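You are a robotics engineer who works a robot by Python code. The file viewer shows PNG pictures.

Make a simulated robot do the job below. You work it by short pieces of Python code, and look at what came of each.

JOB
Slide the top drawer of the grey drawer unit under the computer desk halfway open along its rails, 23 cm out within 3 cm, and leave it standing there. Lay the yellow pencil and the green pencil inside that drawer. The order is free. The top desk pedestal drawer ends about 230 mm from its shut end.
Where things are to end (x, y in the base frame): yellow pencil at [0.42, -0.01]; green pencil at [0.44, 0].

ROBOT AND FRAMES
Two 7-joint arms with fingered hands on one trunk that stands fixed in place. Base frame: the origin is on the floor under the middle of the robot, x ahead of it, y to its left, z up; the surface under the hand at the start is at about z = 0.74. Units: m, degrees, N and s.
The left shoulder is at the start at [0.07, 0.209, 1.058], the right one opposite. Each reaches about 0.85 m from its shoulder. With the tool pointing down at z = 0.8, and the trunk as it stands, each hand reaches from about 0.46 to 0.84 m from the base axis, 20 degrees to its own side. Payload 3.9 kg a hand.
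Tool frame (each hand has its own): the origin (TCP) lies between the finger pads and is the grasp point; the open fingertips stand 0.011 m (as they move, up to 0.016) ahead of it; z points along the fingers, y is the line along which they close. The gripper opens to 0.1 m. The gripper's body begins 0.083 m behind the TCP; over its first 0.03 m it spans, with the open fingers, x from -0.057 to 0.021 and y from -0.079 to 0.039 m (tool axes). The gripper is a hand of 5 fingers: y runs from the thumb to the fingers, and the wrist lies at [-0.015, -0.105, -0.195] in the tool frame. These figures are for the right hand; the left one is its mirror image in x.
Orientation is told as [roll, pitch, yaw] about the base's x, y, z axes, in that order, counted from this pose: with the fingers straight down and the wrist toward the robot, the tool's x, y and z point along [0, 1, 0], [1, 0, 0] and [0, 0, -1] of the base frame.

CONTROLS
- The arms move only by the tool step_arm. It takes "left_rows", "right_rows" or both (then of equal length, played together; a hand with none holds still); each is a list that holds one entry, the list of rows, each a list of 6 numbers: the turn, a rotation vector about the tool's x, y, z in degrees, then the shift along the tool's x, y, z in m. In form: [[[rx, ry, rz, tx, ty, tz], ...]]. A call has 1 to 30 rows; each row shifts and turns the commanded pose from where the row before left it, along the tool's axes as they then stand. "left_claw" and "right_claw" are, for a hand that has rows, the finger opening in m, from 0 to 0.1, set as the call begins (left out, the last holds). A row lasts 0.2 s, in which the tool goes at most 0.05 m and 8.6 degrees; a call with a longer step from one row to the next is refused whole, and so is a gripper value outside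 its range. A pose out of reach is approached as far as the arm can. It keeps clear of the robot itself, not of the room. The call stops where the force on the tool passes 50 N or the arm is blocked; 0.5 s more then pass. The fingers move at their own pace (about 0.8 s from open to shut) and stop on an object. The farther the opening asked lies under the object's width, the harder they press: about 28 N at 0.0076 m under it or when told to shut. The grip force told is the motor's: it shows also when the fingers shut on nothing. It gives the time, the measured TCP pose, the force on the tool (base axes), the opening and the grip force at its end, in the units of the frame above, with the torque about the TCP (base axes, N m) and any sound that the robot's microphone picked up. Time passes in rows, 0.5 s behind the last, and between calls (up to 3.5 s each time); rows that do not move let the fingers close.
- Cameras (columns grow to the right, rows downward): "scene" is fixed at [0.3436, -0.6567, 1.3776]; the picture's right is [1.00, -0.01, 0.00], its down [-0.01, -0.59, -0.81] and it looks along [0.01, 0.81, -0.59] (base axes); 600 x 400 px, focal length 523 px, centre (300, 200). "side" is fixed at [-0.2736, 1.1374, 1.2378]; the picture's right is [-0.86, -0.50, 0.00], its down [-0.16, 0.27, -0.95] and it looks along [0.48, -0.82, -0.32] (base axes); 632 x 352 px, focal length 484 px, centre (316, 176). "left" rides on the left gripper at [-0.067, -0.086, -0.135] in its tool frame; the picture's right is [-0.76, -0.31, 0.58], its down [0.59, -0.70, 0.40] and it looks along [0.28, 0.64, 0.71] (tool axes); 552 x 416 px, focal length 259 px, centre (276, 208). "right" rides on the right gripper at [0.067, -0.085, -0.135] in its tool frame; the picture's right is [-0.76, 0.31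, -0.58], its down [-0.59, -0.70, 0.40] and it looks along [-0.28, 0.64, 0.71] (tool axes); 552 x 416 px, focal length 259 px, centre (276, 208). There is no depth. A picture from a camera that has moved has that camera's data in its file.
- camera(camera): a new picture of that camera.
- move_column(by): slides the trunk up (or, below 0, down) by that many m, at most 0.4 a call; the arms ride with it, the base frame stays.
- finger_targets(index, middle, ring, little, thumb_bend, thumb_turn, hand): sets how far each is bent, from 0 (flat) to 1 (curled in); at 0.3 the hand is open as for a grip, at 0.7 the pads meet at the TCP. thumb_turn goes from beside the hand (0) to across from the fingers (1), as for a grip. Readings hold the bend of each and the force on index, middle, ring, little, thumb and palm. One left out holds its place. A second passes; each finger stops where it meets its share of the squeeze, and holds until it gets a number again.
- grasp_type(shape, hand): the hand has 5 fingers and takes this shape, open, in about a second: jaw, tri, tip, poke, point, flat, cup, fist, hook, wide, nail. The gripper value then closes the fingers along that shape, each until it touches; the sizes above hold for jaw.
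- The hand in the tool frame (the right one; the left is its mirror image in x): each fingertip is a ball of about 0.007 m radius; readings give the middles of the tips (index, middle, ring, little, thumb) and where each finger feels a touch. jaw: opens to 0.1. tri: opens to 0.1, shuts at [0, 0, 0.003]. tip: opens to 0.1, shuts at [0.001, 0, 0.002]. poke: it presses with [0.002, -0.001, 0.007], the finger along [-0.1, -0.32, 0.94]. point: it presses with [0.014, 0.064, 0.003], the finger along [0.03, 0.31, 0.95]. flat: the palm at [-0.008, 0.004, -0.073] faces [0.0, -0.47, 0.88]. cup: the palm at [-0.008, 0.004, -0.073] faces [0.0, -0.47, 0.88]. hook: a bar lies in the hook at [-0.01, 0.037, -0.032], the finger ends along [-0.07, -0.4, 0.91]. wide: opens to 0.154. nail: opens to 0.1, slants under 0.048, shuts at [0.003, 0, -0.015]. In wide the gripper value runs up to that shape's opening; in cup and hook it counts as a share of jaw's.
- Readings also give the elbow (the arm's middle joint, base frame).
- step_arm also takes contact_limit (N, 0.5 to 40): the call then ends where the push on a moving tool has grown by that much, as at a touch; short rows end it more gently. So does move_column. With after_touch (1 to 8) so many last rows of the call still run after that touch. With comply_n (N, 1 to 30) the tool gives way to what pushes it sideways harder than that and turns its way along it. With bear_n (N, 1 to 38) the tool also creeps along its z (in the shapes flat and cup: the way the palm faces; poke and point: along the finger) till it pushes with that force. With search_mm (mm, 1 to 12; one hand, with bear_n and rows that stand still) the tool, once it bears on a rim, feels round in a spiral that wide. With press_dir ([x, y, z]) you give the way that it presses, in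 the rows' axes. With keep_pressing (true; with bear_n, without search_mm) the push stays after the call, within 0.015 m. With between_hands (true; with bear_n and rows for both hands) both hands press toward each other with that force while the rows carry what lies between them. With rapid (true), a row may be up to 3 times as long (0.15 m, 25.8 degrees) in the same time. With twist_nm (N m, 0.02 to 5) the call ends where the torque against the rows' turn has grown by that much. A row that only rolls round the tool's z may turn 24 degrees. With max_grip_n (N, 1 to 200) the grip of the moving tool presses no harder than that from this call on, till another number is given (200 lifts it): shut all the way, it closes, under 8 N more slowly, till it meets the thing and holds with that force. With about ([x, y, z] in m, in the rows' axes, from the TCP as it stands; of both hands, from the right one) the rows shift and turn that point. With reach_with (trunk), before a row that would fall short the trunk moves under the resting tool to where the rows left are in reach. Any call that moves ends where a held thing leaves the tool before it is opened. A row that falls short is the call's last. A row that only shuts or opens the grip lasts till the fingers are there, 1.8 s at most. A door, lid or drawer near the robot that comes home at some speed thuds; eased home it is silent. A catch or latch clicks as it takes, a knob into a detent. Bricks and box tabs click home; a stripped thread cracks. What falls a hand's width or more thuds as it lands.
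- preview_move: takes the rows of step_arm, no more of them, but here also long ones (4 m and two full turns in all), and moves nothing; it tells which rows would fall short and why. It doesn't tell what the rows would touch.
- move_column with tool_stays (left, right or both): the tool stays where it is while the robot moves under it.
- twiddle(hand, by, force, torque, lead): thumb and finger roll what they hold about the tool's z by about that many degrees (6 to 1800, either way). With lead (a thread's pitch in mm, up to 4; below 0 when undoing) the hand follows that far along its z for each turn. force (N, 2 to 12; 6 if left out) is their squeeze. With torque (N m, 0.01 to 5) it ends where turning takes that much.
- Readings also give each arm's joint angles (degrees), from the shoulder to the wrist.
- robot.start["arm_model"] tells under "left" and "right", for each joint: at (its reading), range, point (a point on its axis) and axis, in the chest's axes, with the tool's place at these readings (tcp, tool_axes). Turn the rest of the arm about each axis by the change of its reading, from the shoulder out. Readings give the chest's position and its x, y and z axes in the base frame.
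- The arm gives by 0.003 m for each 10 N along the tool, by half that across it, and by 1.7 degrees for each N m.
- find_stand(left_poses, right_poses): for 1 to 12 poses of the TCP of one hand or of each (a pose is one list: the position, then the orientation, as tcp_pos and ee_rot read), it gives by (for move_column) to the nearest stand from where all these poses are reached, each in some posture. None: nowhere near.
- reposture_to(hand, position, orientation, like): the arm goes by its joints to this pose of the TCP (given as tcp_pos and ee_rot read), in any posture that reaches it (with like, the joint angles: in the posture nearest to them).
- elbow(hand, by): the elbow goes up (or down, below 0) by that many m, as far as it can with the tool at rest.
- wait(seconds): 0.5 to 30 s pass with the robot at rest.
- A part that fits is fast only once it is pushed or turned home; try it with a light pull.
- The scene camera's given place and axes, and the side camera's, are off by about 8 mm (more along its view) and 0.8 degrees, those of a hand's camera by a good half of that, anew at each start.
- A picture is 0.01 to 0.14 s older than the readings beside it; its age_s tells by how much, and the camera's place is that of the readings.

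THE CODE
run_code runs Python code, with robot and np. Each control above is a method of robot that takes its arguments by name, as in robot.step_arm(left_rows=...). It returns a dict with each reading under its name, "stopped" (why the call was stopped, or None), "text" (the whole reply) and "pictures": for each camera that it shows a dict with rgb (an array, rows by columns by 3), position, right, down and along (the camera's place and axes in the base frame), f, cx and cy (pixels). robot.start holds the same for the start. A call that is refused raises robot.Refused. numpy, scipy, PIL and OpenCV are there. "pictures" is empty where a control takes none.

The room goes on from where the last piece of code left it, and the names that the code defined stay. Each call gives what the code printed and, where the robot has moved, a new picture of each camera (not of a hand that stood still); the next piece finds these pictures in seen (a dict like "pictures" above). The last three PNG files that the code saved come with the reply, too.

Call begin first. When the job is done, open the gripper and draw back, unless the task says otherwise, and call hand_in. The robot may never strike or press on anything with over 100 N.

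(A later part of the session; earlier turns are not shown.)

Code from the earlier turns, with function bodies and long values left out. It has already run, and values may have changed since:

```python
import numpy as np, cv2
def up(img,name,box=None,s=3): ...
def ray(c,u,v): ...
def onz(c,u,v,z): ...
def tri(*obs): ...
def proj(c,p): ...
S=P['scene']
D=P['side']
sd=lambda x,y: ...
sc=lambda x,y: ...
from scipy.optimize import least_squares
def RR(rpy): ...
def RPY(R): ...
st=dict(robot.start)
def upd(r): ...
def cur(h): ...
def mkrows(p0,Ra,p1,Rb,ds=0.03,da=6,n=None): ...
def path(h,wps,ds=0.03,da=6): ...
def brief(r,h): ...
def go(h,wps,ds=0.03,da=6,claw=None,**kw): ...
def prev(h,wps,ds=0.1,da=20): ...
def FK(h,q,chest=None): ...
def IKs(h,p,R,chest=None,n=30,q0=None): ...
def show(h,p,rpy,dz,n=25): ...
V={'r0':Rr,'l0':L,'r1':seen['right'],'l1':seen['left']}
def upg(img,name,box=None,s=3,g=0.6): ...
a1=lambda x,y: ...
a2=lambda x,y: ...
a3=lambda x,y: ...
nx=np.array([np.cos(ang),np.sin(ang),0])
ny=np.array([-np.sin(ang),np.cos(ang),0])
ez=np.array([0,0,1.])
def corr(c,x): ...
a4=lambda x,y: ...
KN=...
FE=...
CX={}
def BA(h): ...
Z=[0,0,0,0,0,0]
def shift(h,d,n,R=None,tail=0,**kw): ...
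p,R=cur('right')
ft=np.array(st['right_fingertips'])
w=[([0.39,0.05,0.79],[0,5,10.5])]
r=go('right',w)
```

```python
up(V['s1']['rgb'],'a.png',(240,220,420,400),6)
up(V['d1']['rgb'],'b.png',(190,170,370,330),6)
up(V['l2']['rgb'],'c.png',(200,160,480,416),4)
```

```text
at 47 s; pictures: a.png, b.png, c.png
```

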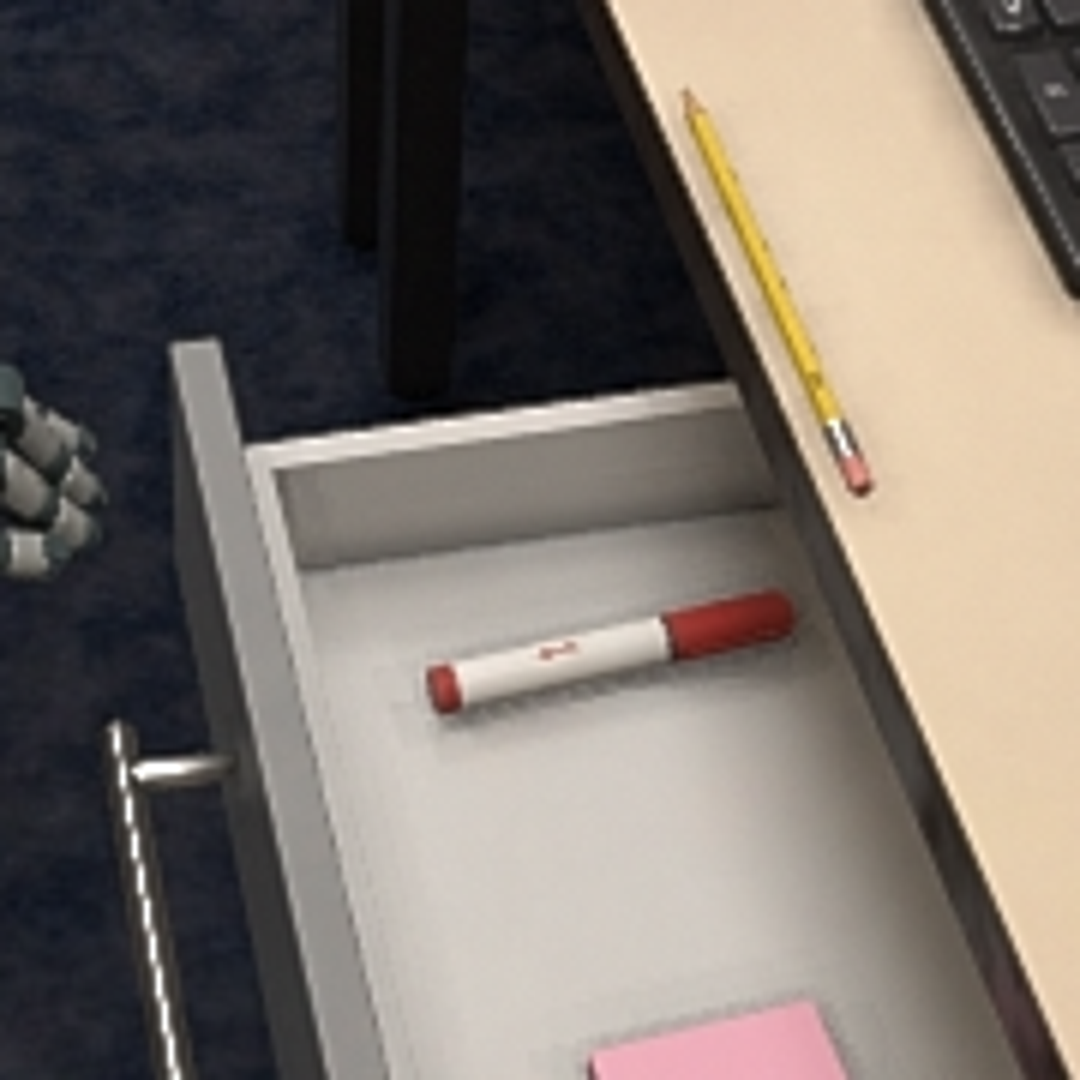

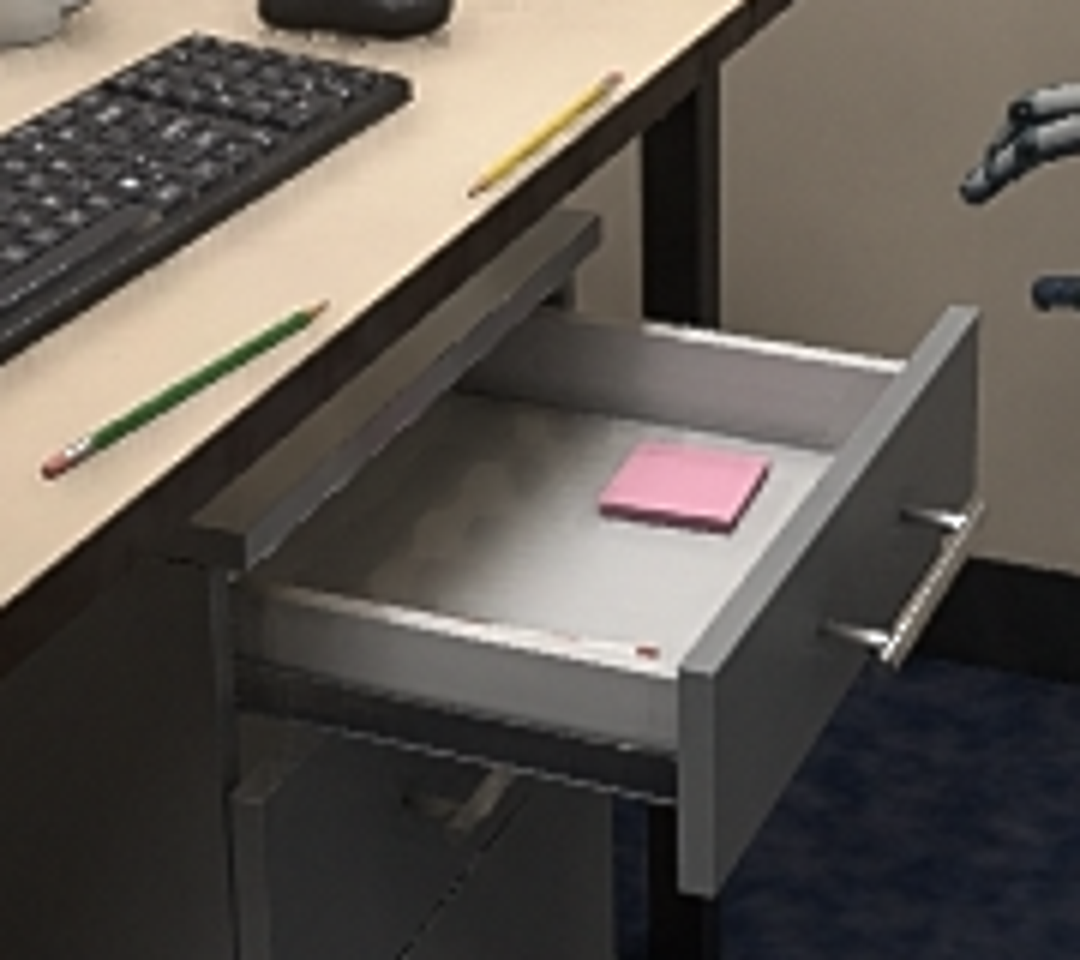

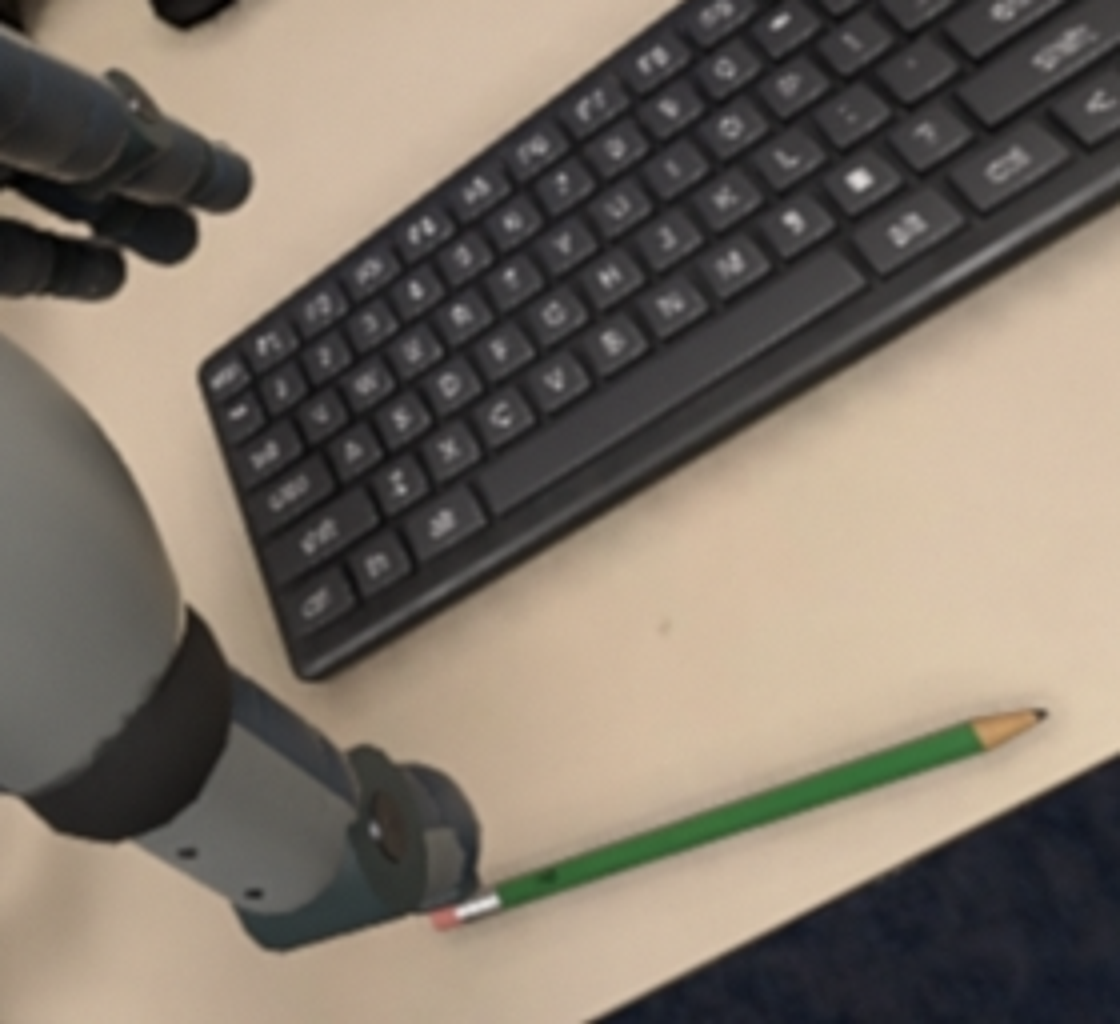

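```python
def cname(c): return {(400,600):'scene',(352,632):'side'}.get(c['rgb'].shape[:2]) or c['n']
def tag():
    for k,v in V.items():
        if k[0]=='r': v['n']='right'
        if k[0]=='l': v['n']='left'
tag()
s1=lambda x,y:(S,240+x/6,220+y/6)
d1=lambda x,y:(D,190+x/6,170+y/6)
l2=lambda x,y:(V['l2'],200+x/4,160+y/4)
a10=lambda x,y:(V['r10'],x/2,y/2)
a11=lambda x,y:(V['r11'],x/2,y/2)
F=dict(FE['right'])
F['ytip']=[a1(27,145),(V['r2'],222,81),a11(483,303),s1(686,88),d1(469,194)]
F['yer']=[a1(840,630),(V['r0'],33,286),a10(799,275),s1(861,489),d1(621,76)]
F['gtip']=[a11(224,81),sc(269,299),d1(329,304),l2(1047,713),(V['l0'],467,342)]
F['ger']=[sc(233,128),d1(45,471),l2(433,920),(V['l0'],336,385)]
F['padFL']=[a10(475,491),a11(484,622),s1(591,1054),d1(733,519)]
F['padBL']=[a10(517,410),a11(516,543),s1(809,1001),d1(600,503)]
F['mkA']=[a10(275,380),a11(319,545),s1(428,688)]
F['mkB']=[a10(387,239),a11(403,407),s1(794,612)]
F['oHL']=[a10(142,549),a11(226,716),s1(119,722),d1(888,660)]
F['oHR']=[a10(420,700),a11(447,819),d1(978,508)]
F['oFTL']=[a11(61,540),s1(171,344),d1(714,673)]
F['oFTLin']=[a11(91,512),s1(217,338),d1(682,668)]
F['oFTR']=[a10(653,743),d1(978,310)]
F['inTL']=[a10(84,322),a11(188,542),s1(273,469)]
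F['inBL']=[a10(126,350),s1(301,572)]
F['h1L']+= [sd(572,680),sc(390,820)]
F['corner']+=[sd(889,141)]
KNA=list(KN['right'])
lt=np.array(robot.start['left_fingertips']);pl=np.array([0.5006,0.3293,0.9362]);Rl=RR([0.1,0.1,7.8])
# left fingertips, given in the camera's own frame
def tool_from_cam(c,h,p,R): return c
CN=['right','left','scene','side']
def BA2(F,KNA,show=None):
    names=list(F);x0=np.r_[np.zeros(24),np.concatenate([tri(*F[n])[0] for n in names])]
    sig=np.r_[[.4]*3,[3.5]*3,[.4]*3,[3.5]*3,[.7]*3,[8]*3,[.7]*3,[8]*3]
    def f(x):
        r=list(x[:24]/sig);cc={}
        def C(c):
            if id(c) not in cc: i=CN.index(cname(c));cc[id(c)]=corr(c,x[6*i:6*i+6])
            return cc[id(c)]
        for c,u,v,P3 in KNA: r+=list((proj(C(c),P3)-[u,v])/1.2)
        for i,n in enumerate(names):
            for c,u,v in F[n]: r+=list((proj(C(c),x[24+3*i:27+3*i])-[u,v])/0.8)
        return np.array(r)
    s=least_squares(f,x0,x_scale='jac',loss='soft_l1',f_scale=1.5)
    sg=np.sqrt(np.diag(np.linalg.inv(s.jac.T@s.jac)))
    for i,n in enumerate(CN): CX[n]=s.x[6*i:6*i+6];print(n,CX[n].round(2),sg[6*i:6*i+6].round(2))
    print('rms',np.sqrt(np.mean(s.fun**2)).round(2),'max',np.abs(s.fun).max().round(1))
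    out={n:s.x[24+3*i:27+3*i] for i,n in enumerate(names)}
    for i,n in enumerate(names):
        if show is None or n in show: print(n,out[n].round(4),'n,t',(out[n]@nx).round(4),(out[n]@ny).round(4),'sd',sg[24+3*i:27+3*i].round(4))
    return out
pl0=np.array(robot.start['left_tcp_pos']);Rl0=RR(robot.start['left_ee_rot'])
KNA+=[(V['l0'],200+222/4,160+180/4,pl0+Rl0@lt[0]),(V['l0'],200+168/4,160+234/4,pl0+Rl0@lt[1]),(V['l0'],200+98/4,160+270/4,pl0+Rl0@lt[2])]
B=BA2(F,KNA)
for t in ([0.42,-0.01,0],[0.44,0,0]): print(np.array(t)@nx,np.array(t)@ny)
```

```text
right [-0.34 -0.37 -0.51 -4.24  0.84 -0.59] [0.17 0.16 0.11 0.61 0.69 1.12]
left [ 0.42 -0.09 -0.61  4.13 -5.18  3.28] [0.39 0.32 0.27 1.43 1.57 2.46]
scene [ 0.47  1.03 -0.34 -6.05 -9.12  4.03] [0.28 0.28 0.25 5.53 5.58 4.2 ]
side [-0.06  0.01 -0.15  0.23 -1.5  -2.67] [0.24 0.21 0.34 5.67 5.97 6.01]
rms 0.72 max 3.0
h1L [0.5113 0.0944 0.5142] n,t 0.5199 -0.0004 sd [0.0018 0.0008 0.0006]
h2L [0.5081 0.0928 0.3678] n,t 0.5165 -0.0013 sd [0.0026 0.0009 0.0016]
h2R [ 0.5402 -0.0716  0.3669] n,t 0.5181 -0.1689 sd [0.0028 0.0014 0.0025]
h3L [0.5074 0.094  0.1584] n,t 0.5161 -0.0 sd [0.0037 0.0016 0.0049]
f1bl [0.5248 0.2187 0.4575] n,t 0.5558 0.1194 sd [0.0024 0.0019 0.0012]
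f1tl [0.5264 0.2215 0.5723] n,t 0.5579 0.1219 sd [0.0017 0.0015 0.001 ]
f3bl [0.5252 0.2221 0.0415] n,t 0.5569 0.1227 sd [0.0045 0.0027 0.0068]
ytip [0.4685 0.123  0.7415] n,t 0.4831 0.0355 sd [0.0013 0.0008 0.0012]
yer [ 0.4993 -0.0496  0.7429] n,t 0.4819 -0.1397 sd [0.0011 0.0007 0.0012]
corner [ 0.5418 -0.3499  0.7397] n,t 0.469 -0.4428 sd [0.0018 0.0037 0.0043]
gtip [0.4485 0.2561 0.7421] n,t 0.4876 0.1701 sd [0.0014 0.0013 0.0017]
ger [0.4406 0.4323 0.7422] n,t 0.512 0.3448 sd [0.0016 0.0018 0.0023]
padFL [ 0.4379 -0.0598  0.4948] n,t 0.4196 -0.1386 sd [0.0016 0.0012 0.0024]
padBL [ 0.511  -0.042   0.4951] n,t 0.4948 -0.1344 sd [0.0018 0.0012 0.0023]
mkA [0.3945 0.0857 0.4957] n,t 0.4035 0.0124 sd [0.0017 0.0013 0.0035]
mkB [0.5295 0.1215 0.4943] n,t 0.5428 0.0229 sd [0.0023 0.0015 0.0032]
oHL [0.2842 0.0534 0.5168] n,t 0.2891 0.0007 sd [0.0012 0.001  0.0026]
oHR [ 0.3143 -0.1131  0.5125] n,t 0.2884 -0.1685 sd [0.0013 0.0022 0.0043]
oFTL [0.3011 0.1838 0.5707] n,t 0.3295 0.1258 sd [0.0012 0.0011 0.0024]
oFTLin [0.3178 0.1866 0.5703] n,t 0.3465 0.1256 sd [0.0012 0.0012 0.0024]
oFTR [ 0.3744 -0.2312  0.5689] n,t 0.326 -0.2956 sd [0.0023 0.0057 0.0062]
inTL [0.3377 0.1459 0.546 ] n,t 0.3587 0.0819 sd [0.0011 0.0014 0.0031]
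inBL [0.3492 0.1469 0.4893] n,t 0.3702 0.0808 sd [0.0015 0.0025 0.0053]
0.41114470592193947 -0.08637146978234148
0.43263215932814003 -0.08018363121654488
at 47 s; pictures: none, as the robot has not moved
```

```python
def NT(n,t,z): return n*nx+t*ny+z*ez
def mid(h):
    ft=np.array(st[h+'_fingertips']);return (ft[0]+ft[4])/2
def tcp_for(h,P3,rpy,m=None): return np.array(P3)-RR(rpy)@(mid(h) if m is None else m)
def tips(h):
    p,R=cur(h);ft=np.array(st[h+'_fingertips'])
    for nm,i in (('index',0),('thumb',4)):
        q=p+R@ft[i];print('  ',nm,q.round(4),'n,t',(q@nx).round(4),(q@ny).round(4))
def cam(h,key):
    V[key]=robot.camera(camera=h)['pictures'][h];V[key]['n']=h;return V[key]
rpy=[0,0,10.2]
Yc=NT(0.4825,-0.054,0.742)
w=[(tcp_for('right',Yc+[0,0,0.06],rpy),rpy),(tcp_for('right',Yc+[0,0,0.035],rpy),rpy)]
r=go('right',w,ds=0.02); tips('right')
c=cam('right','r12'); upg(c['rgb'],'a.png',(120,60,420,360),4,0.8)
```

```text
t 48.8 stopped: None | pos [0.4847, 0.0341, 0.7613] rot [-0.1, 0.1, 10.2] F [-0.8, -0.5, 0.5] T [0.01, 0.02, -0.02] w 0.0176 g 0.1 
   ff [0.0, 0.0, 0.1, 0.0, 0.1, 0.0] q [59.1, 27.9, 85.4, 102.8, -1.7, 81.0, -123.1] el [0.2969, -0.318, 1.0369] chest [0.0009, -0.0014, 1.1785]
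   index [0.5    0.0401 0.775 ] n,t 0.4989 -0.0517
   thumb [0.4681 0.0333 0.7762] n,t 0.4663 -0.0526
at 49 s; pictures: scene, right, side, a.png
```

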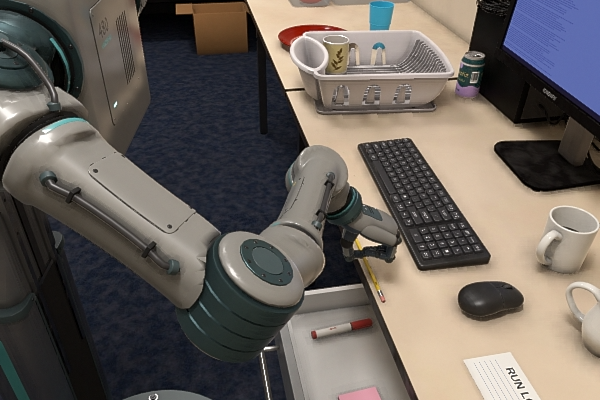

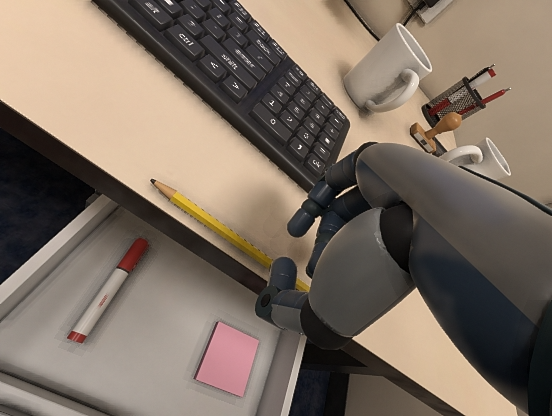

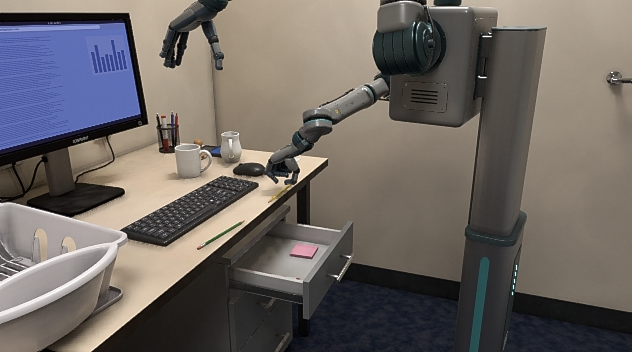

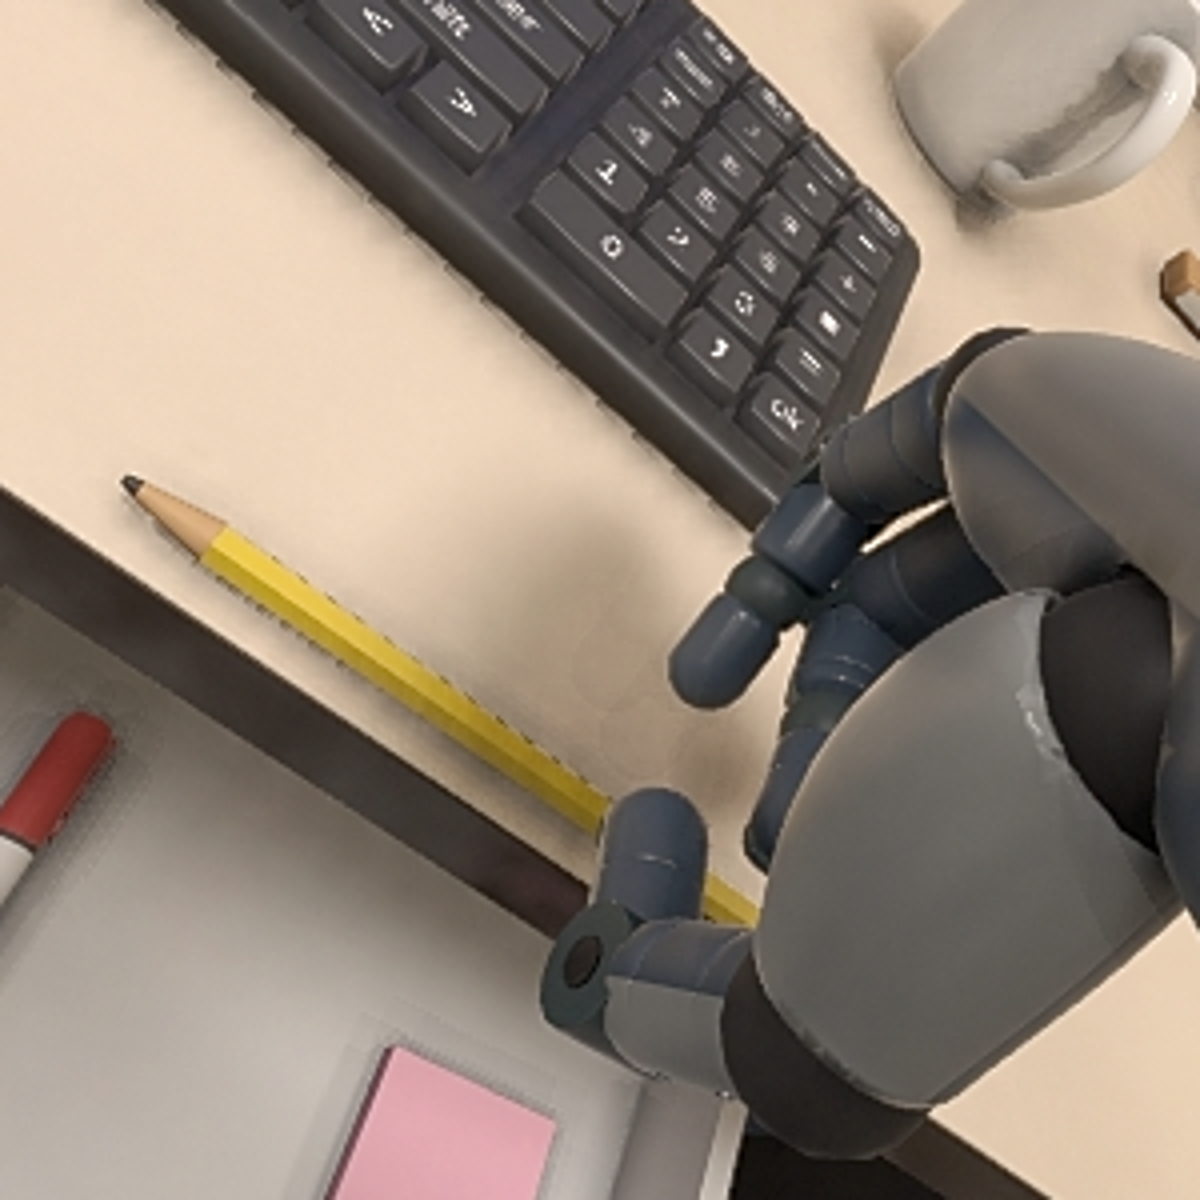

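```python
a12=lambda x,y:(V['r12'],120+x/4,60+y/4)
F['ytip'].append(a12(125,481)); F['padBL'].append(a12(393,1046)); F['mkB'].append(a12(93,718))
B=BA2(F,KNA,show=['ytip','yer','gtip','ger','padBL'])
c=corr(V['r12'],CX['right'])
def ntz(p): return np.array([p@nx,p@ny,p[2]]).round(4)
for x,y in [(213,545),(400,680),(580,806),(740,912)]: print('axis',ntz(onz(c,120+x/4,60+y/4,0.7425)))
for x,y in [(0,487),(300,690),(585,886)]: print('edge',ntz(onz(c,120+x/4,60+y/4,0.739)))
p,R=cur('right');ft=np.array(st['right_fingertips'])
print((proj(c,p+R@ft[0])-[120,60])*4,(proj(c,p+R@ft[4])-[120,60])*4)
```

```text
right [-0.29 -0.38 -0.52 -4.21  1.03 -0.36] [0.16 0.14 0.1  0.57 0.66 1.11]
left [ 0.41 -0.1  -0.62  4.14 -5.22  3.27] [0.39 0.32 0.27 1.44 1.56 2.44]
scene [ 0.51  0.95 -0.32 -4.41 -8.37  5.2 ] [0.28 0.27 0.24 5.24 5.42 4.11]
side [-0.06 -0.   -0.19  0.14 -1.59 -1.91] [0.24 0.21 0.34 5.63 5.96 5.92]
rms 0.73 max 3.1
ytip [0.4688 0.1234 0.7415] n,t 0.4834 0.0359 sd [0.001  0.0007 0.0012]
yer [ 0.4995 -0.0496  0.7427] n,t 0.4821 -0.1398 sd [0.001  0.0007 0.0012]
gtip [0.4485 0.2561 0.742 ] n,t 0.4876 0.1701 sd [0.0013 0.0013 0.0017]
ger [0.4406 0.4323 0.7422] n,t 0.512 0.3448 sd [0.0016 0.0018 0.0023]
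padBL [ 0.5107 -0.0416  0.4954] n,t 0.4945 -0.1339 sd [0.0015 0.0011 0.0022]
axis [0.4827 0.0203 0.7425]
axis [ 0.482  -0.016   0.7425]
axis [ 0.4818 -0.0551  0.7425]
axis [ 0.4827 -0.0939  0.7425]
edge [0.4725 0.0481 0.739 ]
edge [ 0.4722 -0.0037  0.739 ]
edge [ 0.4714 -0.0633  0.739 ]
[708.1351 659.8158] [658.5842 831.0027]
at 49 s; pictures: none, as the robot has not moved
```

```python
r=upd(robot.step_arm(right_rows=[[Z]*4],right_claw=0.0145)); print(r['right_fingertips'],r['right_gripper_width'])
Yc=NT(0.4832,-0.054,0.742)
r=go('right',[(tcp_for('right',Yc+[0,0,0.016],rpy),rpy)],ds=0.005); tips('right')
c=cam('right','r13'); upg(c['rgb'],'a.png',(200,160,380,340),6,0.7)
c=corr(c,CX['right'])
print((proj(c,NT(0.4822,-0.054,0.7425))-[200,160])*6,(proj(c,NT(0.4822,-0.01,0.7425))-[200,160])*6)
```

```text
[[0.0032, 0.0144, -0.0146], [-0.0089, -0.0123, -0.032], [-0.0224, -0.0173, -0.04], [-0.0329, -0.0145, -0.0492], [0.0029, -0.015, -0.0153]] 0.014
t 51.0 stopped: None | pos [0.4852, 0.03, 0.7435] rot [-0.1, 0.1, 10.1] F [0.0, 0.4, 0.3] T [0.02, -0.02, 0.01] w 0.014 g 0.0 
   ff [0.1, 0.0, 0.0, 0.0, 0.0, 0.0] q [57.7, 27.7, 84.5, 101.0, -2.6, 78.5, -121.4] el [0.2964, -0.3163, 1.035] chest [0.0009, -0.0013, 1.1785]
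   index [0.4988 0.0357 0.7581] n,t 0.497 -0.0558
   thumb [0.4699 0.0303 0.7588] n,t 0.4676 -0.0559
[463.5497 533.5286] [134.842  295.0674]
at 51 s; pictures: scene, right, side, a.png
```

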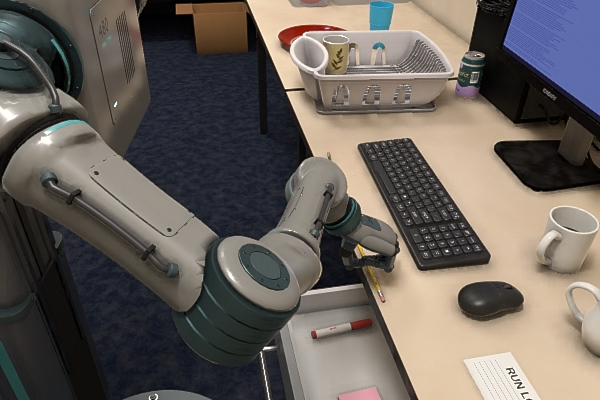

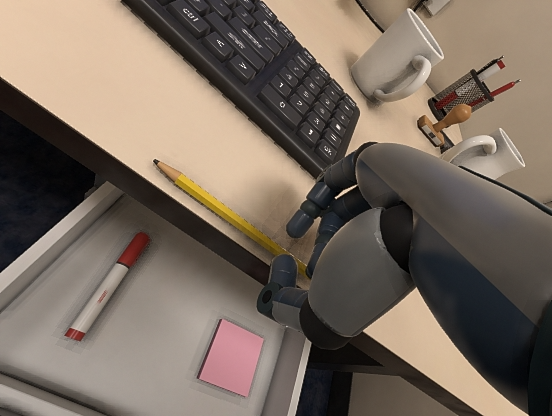

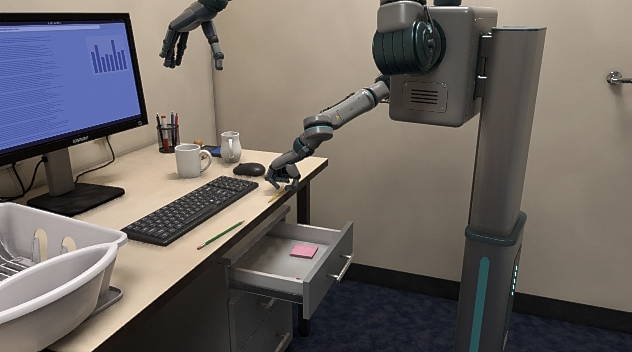

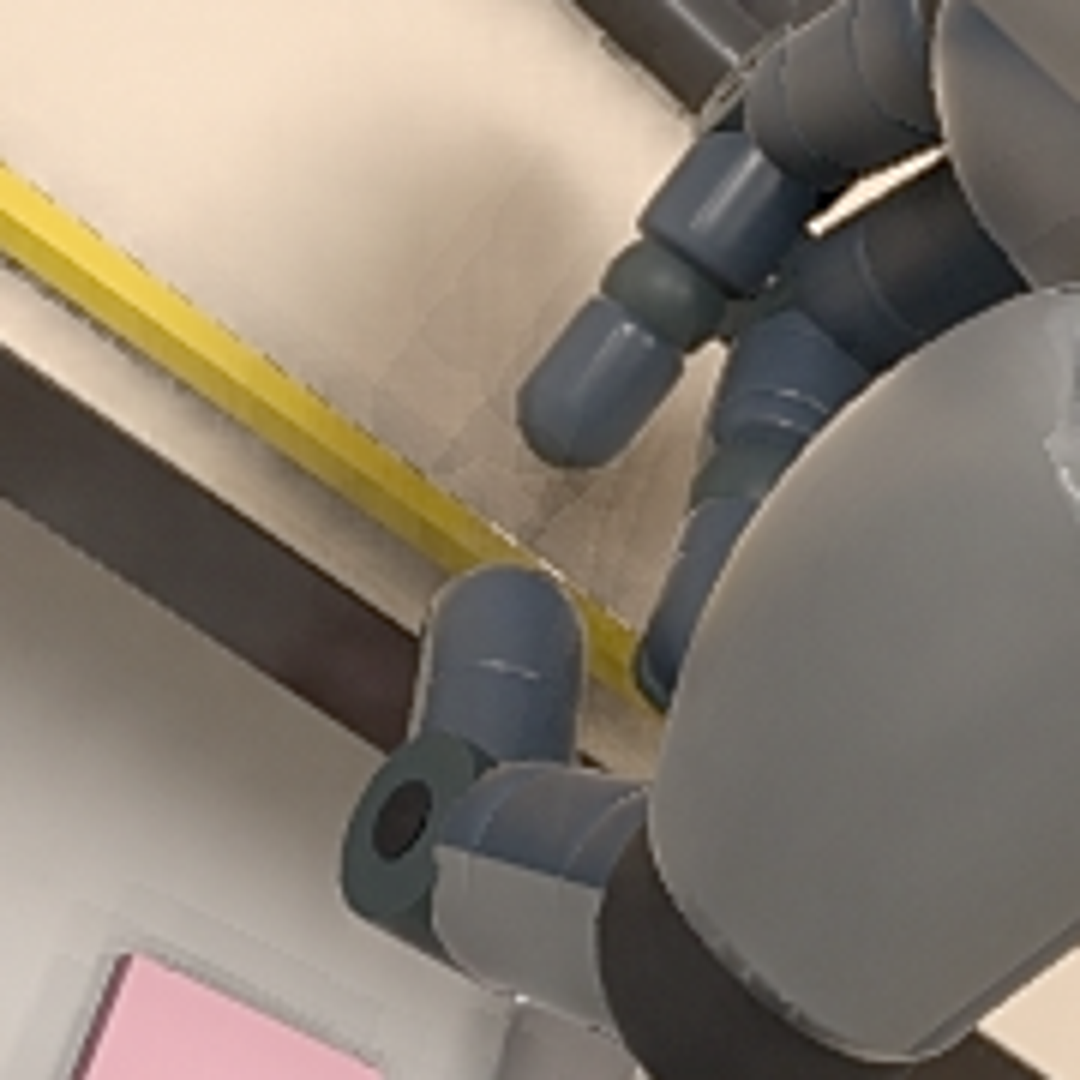

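```python
r=shift('right',0.0012*nx,1)
r=shift('right',-0.016*ez,16,contact_limit=2); tips('right'); print(r['right_touch'] if 'right_touch' in r else None)
c=cam('right','r14'); upg(c['rgb'],'a.png',(200,160,380,340),6,0.7)
```

```text
t 51.6 stopped: None | pos [0.4864, 0.0304, 0.7439] rot [-0.1, 0.1, 10.1] F [-0.3, 0.3, -0.4] T [-0.02, 0.0, 0.01] w 0.014 g 0.0 
   ff [0.1, 0.1, 0.0, 0.0, 0.1, 0.0] q [57.8, 27.5, 84.6, 100.6, -2.4, 78.4, -121.5] el [0.2949, -0.3146, 1.0325] chest [0.0008, -0.0013, 1.1785]
t 54.5 stopped: stopped in row 12 (right hand): the force on the tool changed by as much as was asked; the commanded pose now lies on the row's line, as far along as the tool got | pos [0.4881, 0.0307, 0.7333] rot [0.0, -0.1, 10.2] F [-0.3, 0.3, -0.1] T [0.05, 0.0, -0.01] w 0.014 g 0.1 
   ff [1.0, 0.1, 0.1, 0.0, 0.0, 0.0] q [56.1, 27.0, 85.2, 99.1, -3.5, 77.3, -121.4] el [0.291, -0.3128, 1.0254] chest [0.0007, -0.0012, 1.1783]
   index [0.5008 0.0363 0.7485] n,t 0.499 -0.0555
   thumb [0.4728 0.0309 0.7486] n,t 0.4705 -0.0558
[[0.0059, 0.0127, -0.0059], None, None, None, None]
at 55 s; pictures: scene, right, side, a.png
```

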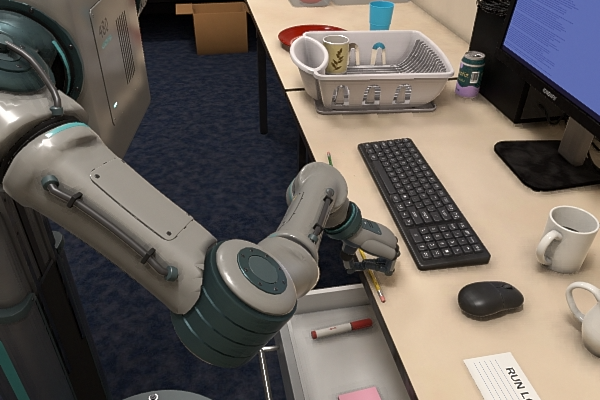

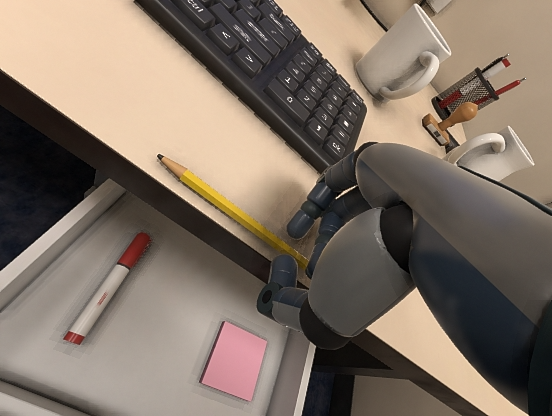

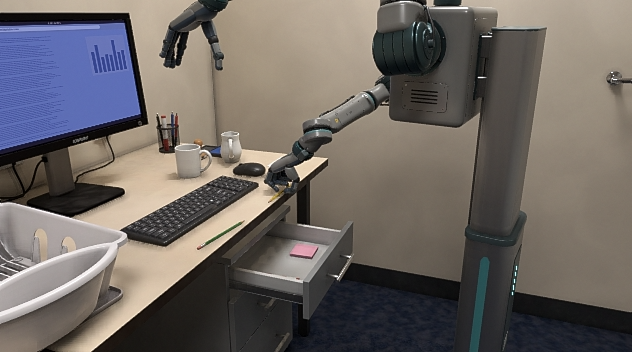

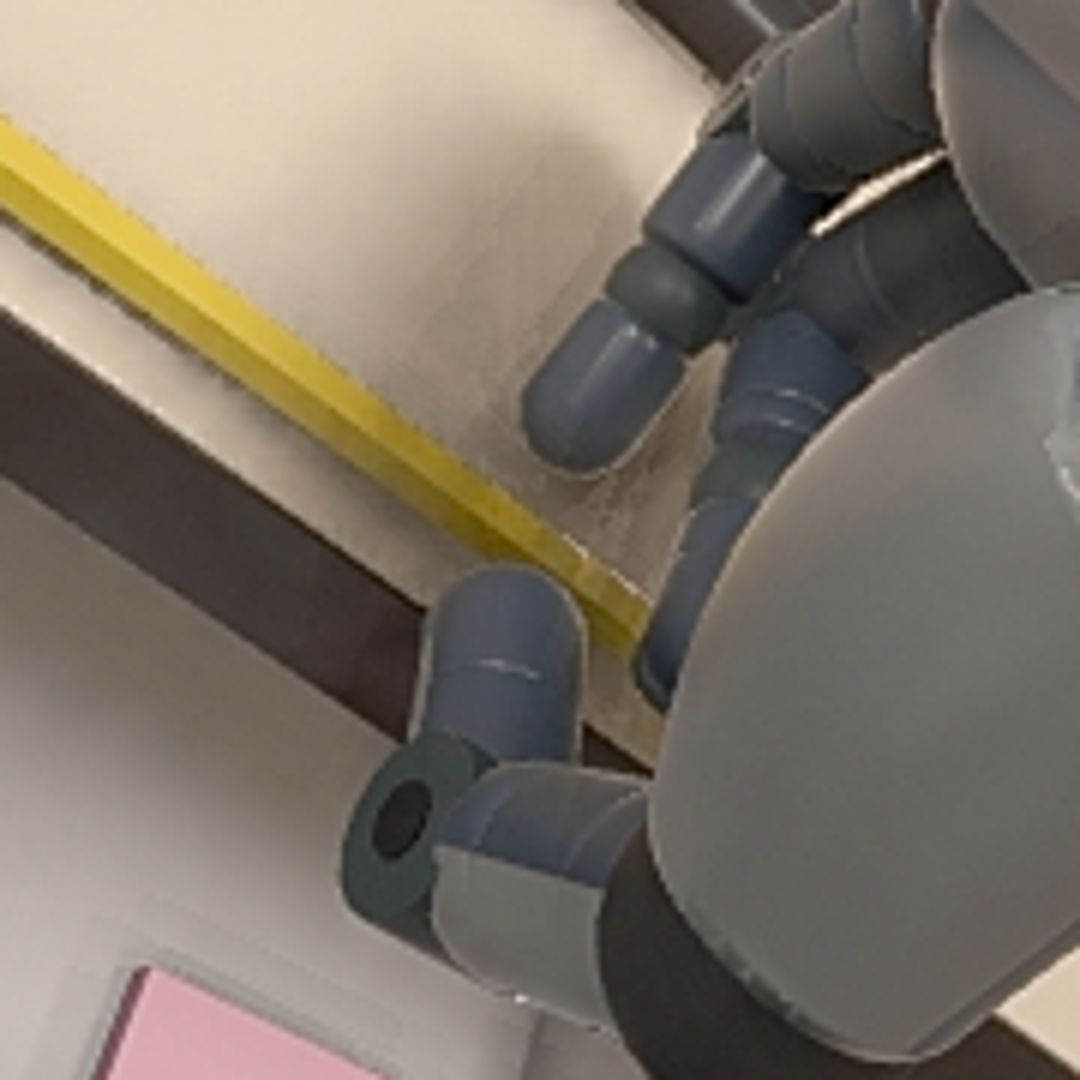

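```python
r=upd(robot.step_arm(right_rows=[[Z]*4],bear_n=3)); brief(r,'right'); tips('right'); print(r.get('right_touch'))
r=upd(robot.step_arm(right_rows=[[Z]*8],right_claw=0.0,max_grip_n=5,bear_n=3)); brief(r,'right'); tips('right'); print(r.get('right_touch'),r['right_fingertips'])
c=cam('right','r15'); upg(c['rgb'],'a.png',(200,160,380,340),6,0.7)
```

```text
t 55.7 stopped: None | pos [0.4879, 0.0307, 0.7332] rot [0.0, -0.2, 10.2] F [0.7, -1.3, 3.1] T [0.06, -0.04, -0.02] w 0.014 g 0.0 
   ff [3.8, 0.1, 0.1, 0.0, 0.0, 0.0] q [56.1, 26.9, 85.1, 99.1, -3.6, 77.3, -121.3] el [0.291, -0.3128, 1.0254] chest [0.0006, -0.0014, 1.1783]
   index [0.5005 0.0363 0.7484] n,t 0.4988 -0.0555
   thumb [0.4726 0.0309 0.7484] n,t 0.4703 -0.0557
[[0.006, 0.0127, -0.006], None, None, None, None]
t 58.7 stopped: None | pos [0.4862, 0.0309, 0.7319] rot [0.0, -0.1, 10.2] F [-0.2, -0.2, 1.5] T [0.01, -0.02, 0.01] w 0.0006 g 5.2 
   ff [4.2, 0.0, 0.1, 0.0, 5.0, 0.0] q [56.1, 26.8, 85.0, 98.9, -3.6, 77.2, -121.2] el [0.2919, -0.3106, 1.024] chest [0.0005, -0.0014, 1.1783]
   index [0.4926 0.0363 0.7481] n,t 0.491 -0.0541
   thumb [0.4773 0.0321 0.7472] n,t 0.4752 -0.0554
[[0.0038, 0.0035, -0.0129], None, None, None, [0.0038, -0.0035, -0.0137]] [[0.0042, 0.0073, -0.0162], [-0.0077, -0.0153, -0.0472], [-0.0231, -0.0192, -0.0533], [-0.0324, -0.0172, -0.0596], [0.0028, -0.0085, -0.0153]]
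at 59 s; pictures: scene, right, side, a.png
```

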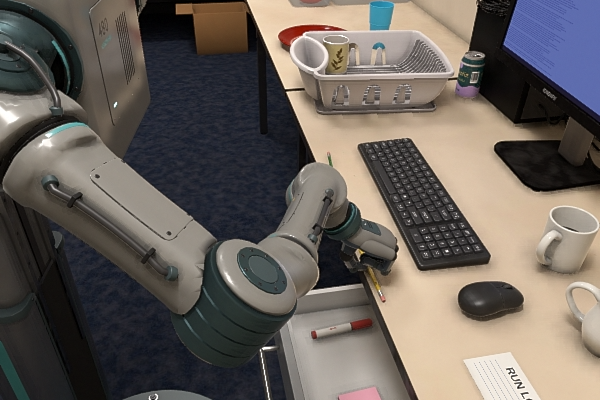

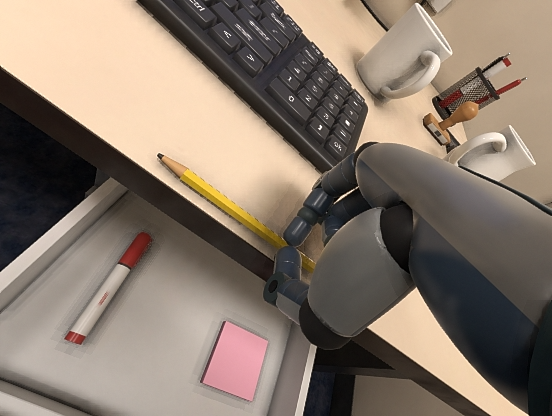

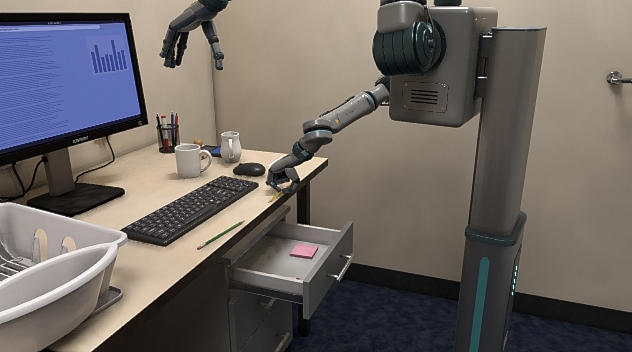

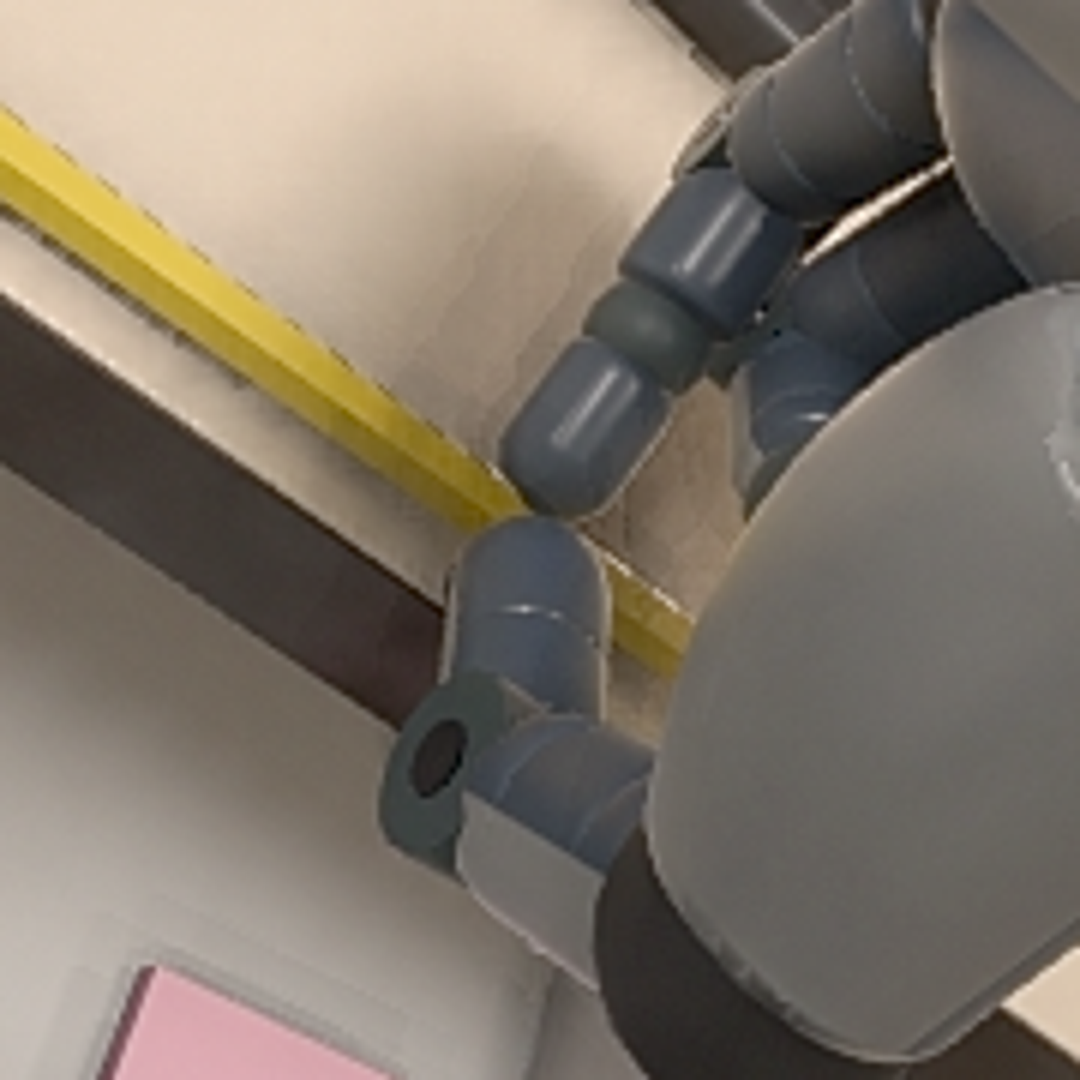

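```python
r=shift('right',0.016*ez,3); tips('right'); print(r.get('right_touch'),r['right_fingertips'])
c=cam('right','r16'); upg(c['rgb'],'a.png',(130,120,380,340),5,0.7)
```

```text
t 59.7 stopped: None | pos [0.486, 0.0318, 0.7466] rot [0.0, -0.1, 10.2] F [0.2, 0.1, 0.5] T [0.06, 0.02, 0.01] w 0.0002 g 5.0 
   ff [3.2, 0.0, 0.0, 0.0, 3.1, 0.0] q [57.9, 27.5, 84.9, 100.9, -2.5, 78.9, -121.9] el [0.2978, -0.3143, 1.0341] chest [0.0008, -0.0013, 1.1783]
   index [0.4915 0.0367 0.7625] n,t 0.4899 -0.0534
   thumb [0.4771 0.033  0.7619] n,t 0.4751 -0.0545
[[0.0022, 0.0029, -0.0109], None, None, None, [0.001, -0.0037, -0.0113]] [[0.0039, 0.0063, -0.0159], [-0.0077, -0.0153, -0.0472], [-0.0231, -0.0192, -0.0533], [-0.0324, -0.0172, -0.0596], [0.0028, -0.0085, -0.0153]]
at 60 s; pictures: scene, right, side, a.png
```

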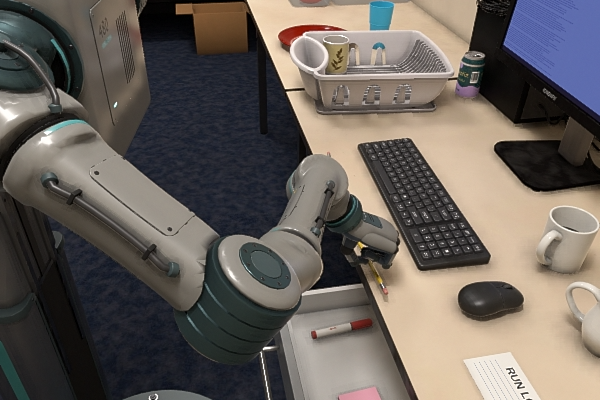

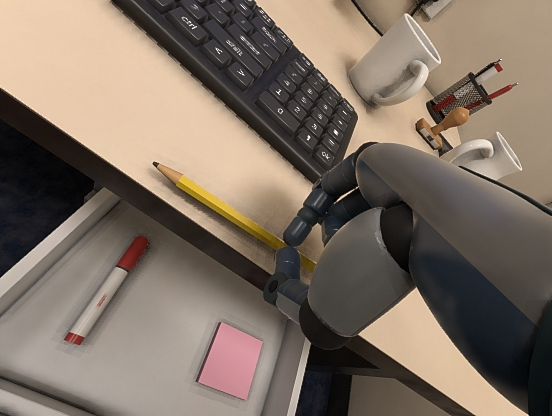

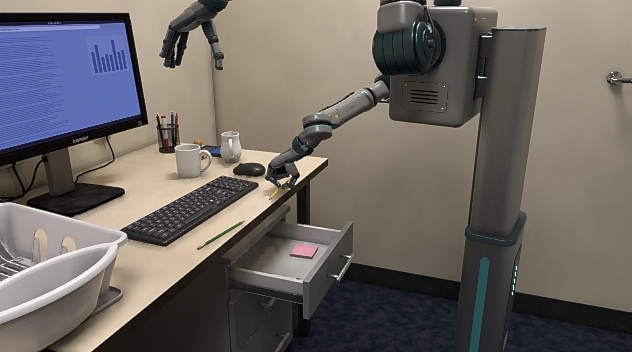

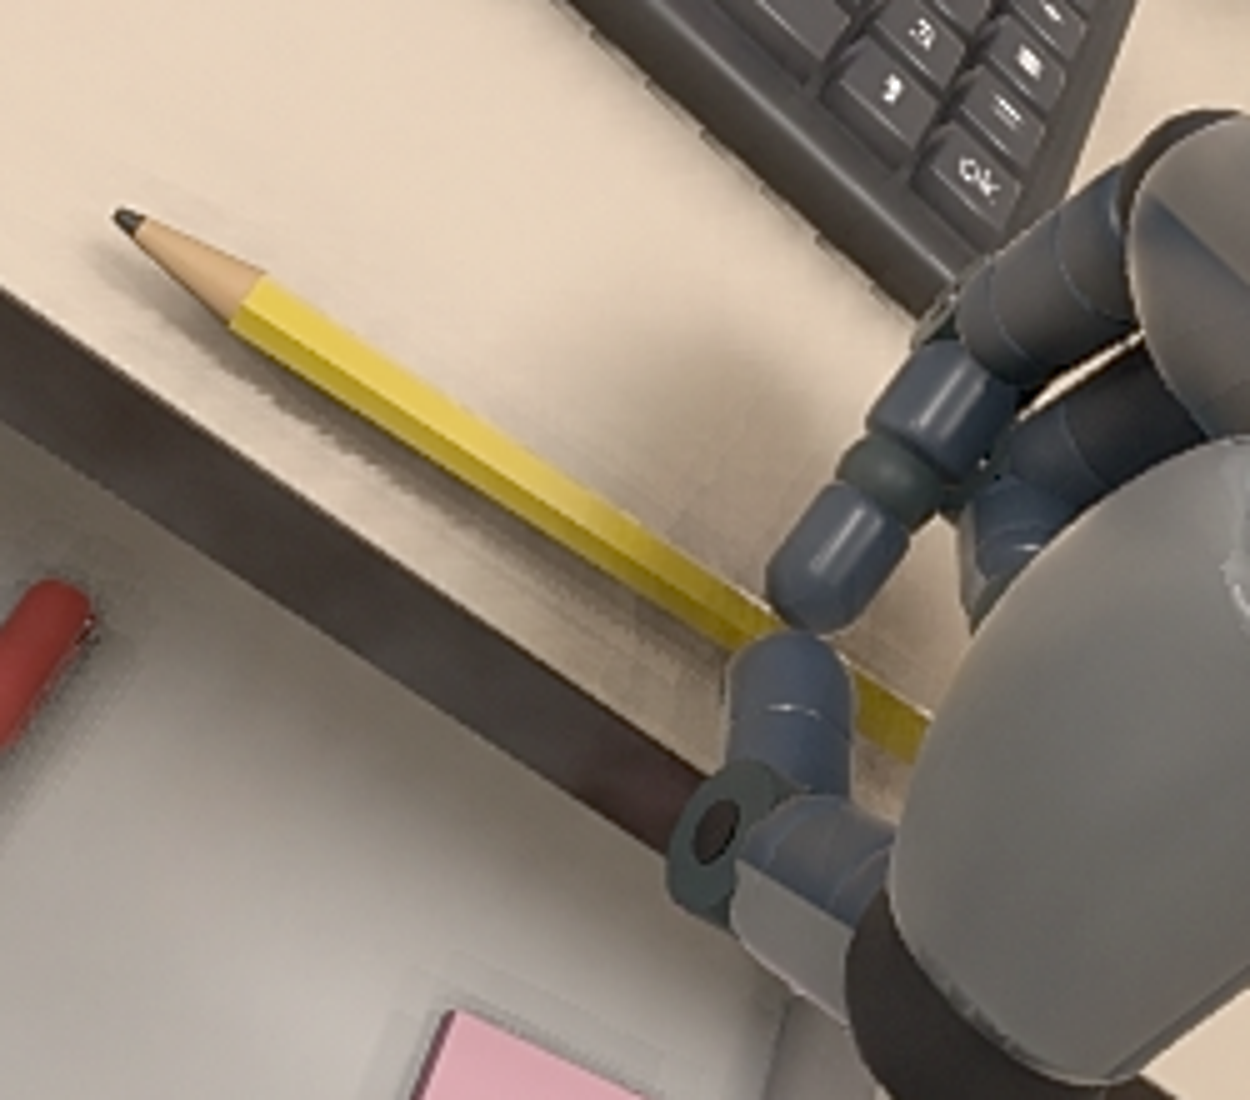

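```python
r=shift('right',0.012*nx,3); print(r.get('right_touch'),r['right_fingertips'])
r=upd(robot.wait(seconds=5)); brief(r,'right'); print(r.get('right_touch'),r['right_fingertips'])
c=cam('right','r17'); upg(c['rgb'],'a.png',(130,120,380,340),5,0.7)
sd_=robot.camera(camera='side')['pictures']['side']; up(sd_['rgb'],'b.png',(240,145,330,215),10)
sc_=robot.camera(camera='scene')['pictures']['scene']; up(sc_['rgb'],'c.png',(330,210,430,310),10)
```

```text
t 60.8 stopped: None | pos [0.4987, 0.0323, 0.7471] rot [0.0, -0.1, 10.2] F [0.5, -0.2, 0.3] T [-0.03, 0.0, 0.01] w 0.0002 g 5.1 
   ff [3.4, 0.0, 0.1, 0.1, 3.4, 0.0] q [58.5, 26.4, 85.4, 98.5, -0.7, 77.5, -122.6] el [0.3005, -0.3123, 1.0343] chest [0.0008, -0.0013, 1.1783]
[[0.002, 0.0034, -0.0109], None, None, None, [0.0009, -0.0027, -0.01]] [[0.0039, 0.0063, -0.0159], [-0.0077, -0.0153, -0.0472], [-0.0231, -0.0192, -0.0533], [-0.0319, -0.0165, -0.0611], [0.0029, -0.0092, -0.0158]]
t 65.8 stopped: None | pos [0.4988, 0.0322, 0.7471] rot [0.0, -0.1, 10.2] F [0.9, -0.3, 0.0] T [-0.01, -0.01, 0.03] w 0.0003 g 5.4 
   ff [4.0, 0.0, 0.1, 0.0, 4.0, 0.1] q [58.5, 26.4, 85.4, 98.5, -0.8, 77.5, -122.6] el [0.3005, -0.3123, 1.0343] chest [0.0008, -0.0013, 1.1783]
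[[0.0033, 0.0033, -0.0113], None, None, None, [0.0042, -0.0027, -0.0101]] [[0.0055, 0.0064, -0.0165], [-0.0077, -0.0153, -0.0472], [-0.0231, -0.0192, -0.0533], [-0.0319, -0.0165, -0.0611], [0.0032, -0.0087, -0.0152]]
at 66 s; pictures: scene, right, side, a.png, b.png, c.png
```

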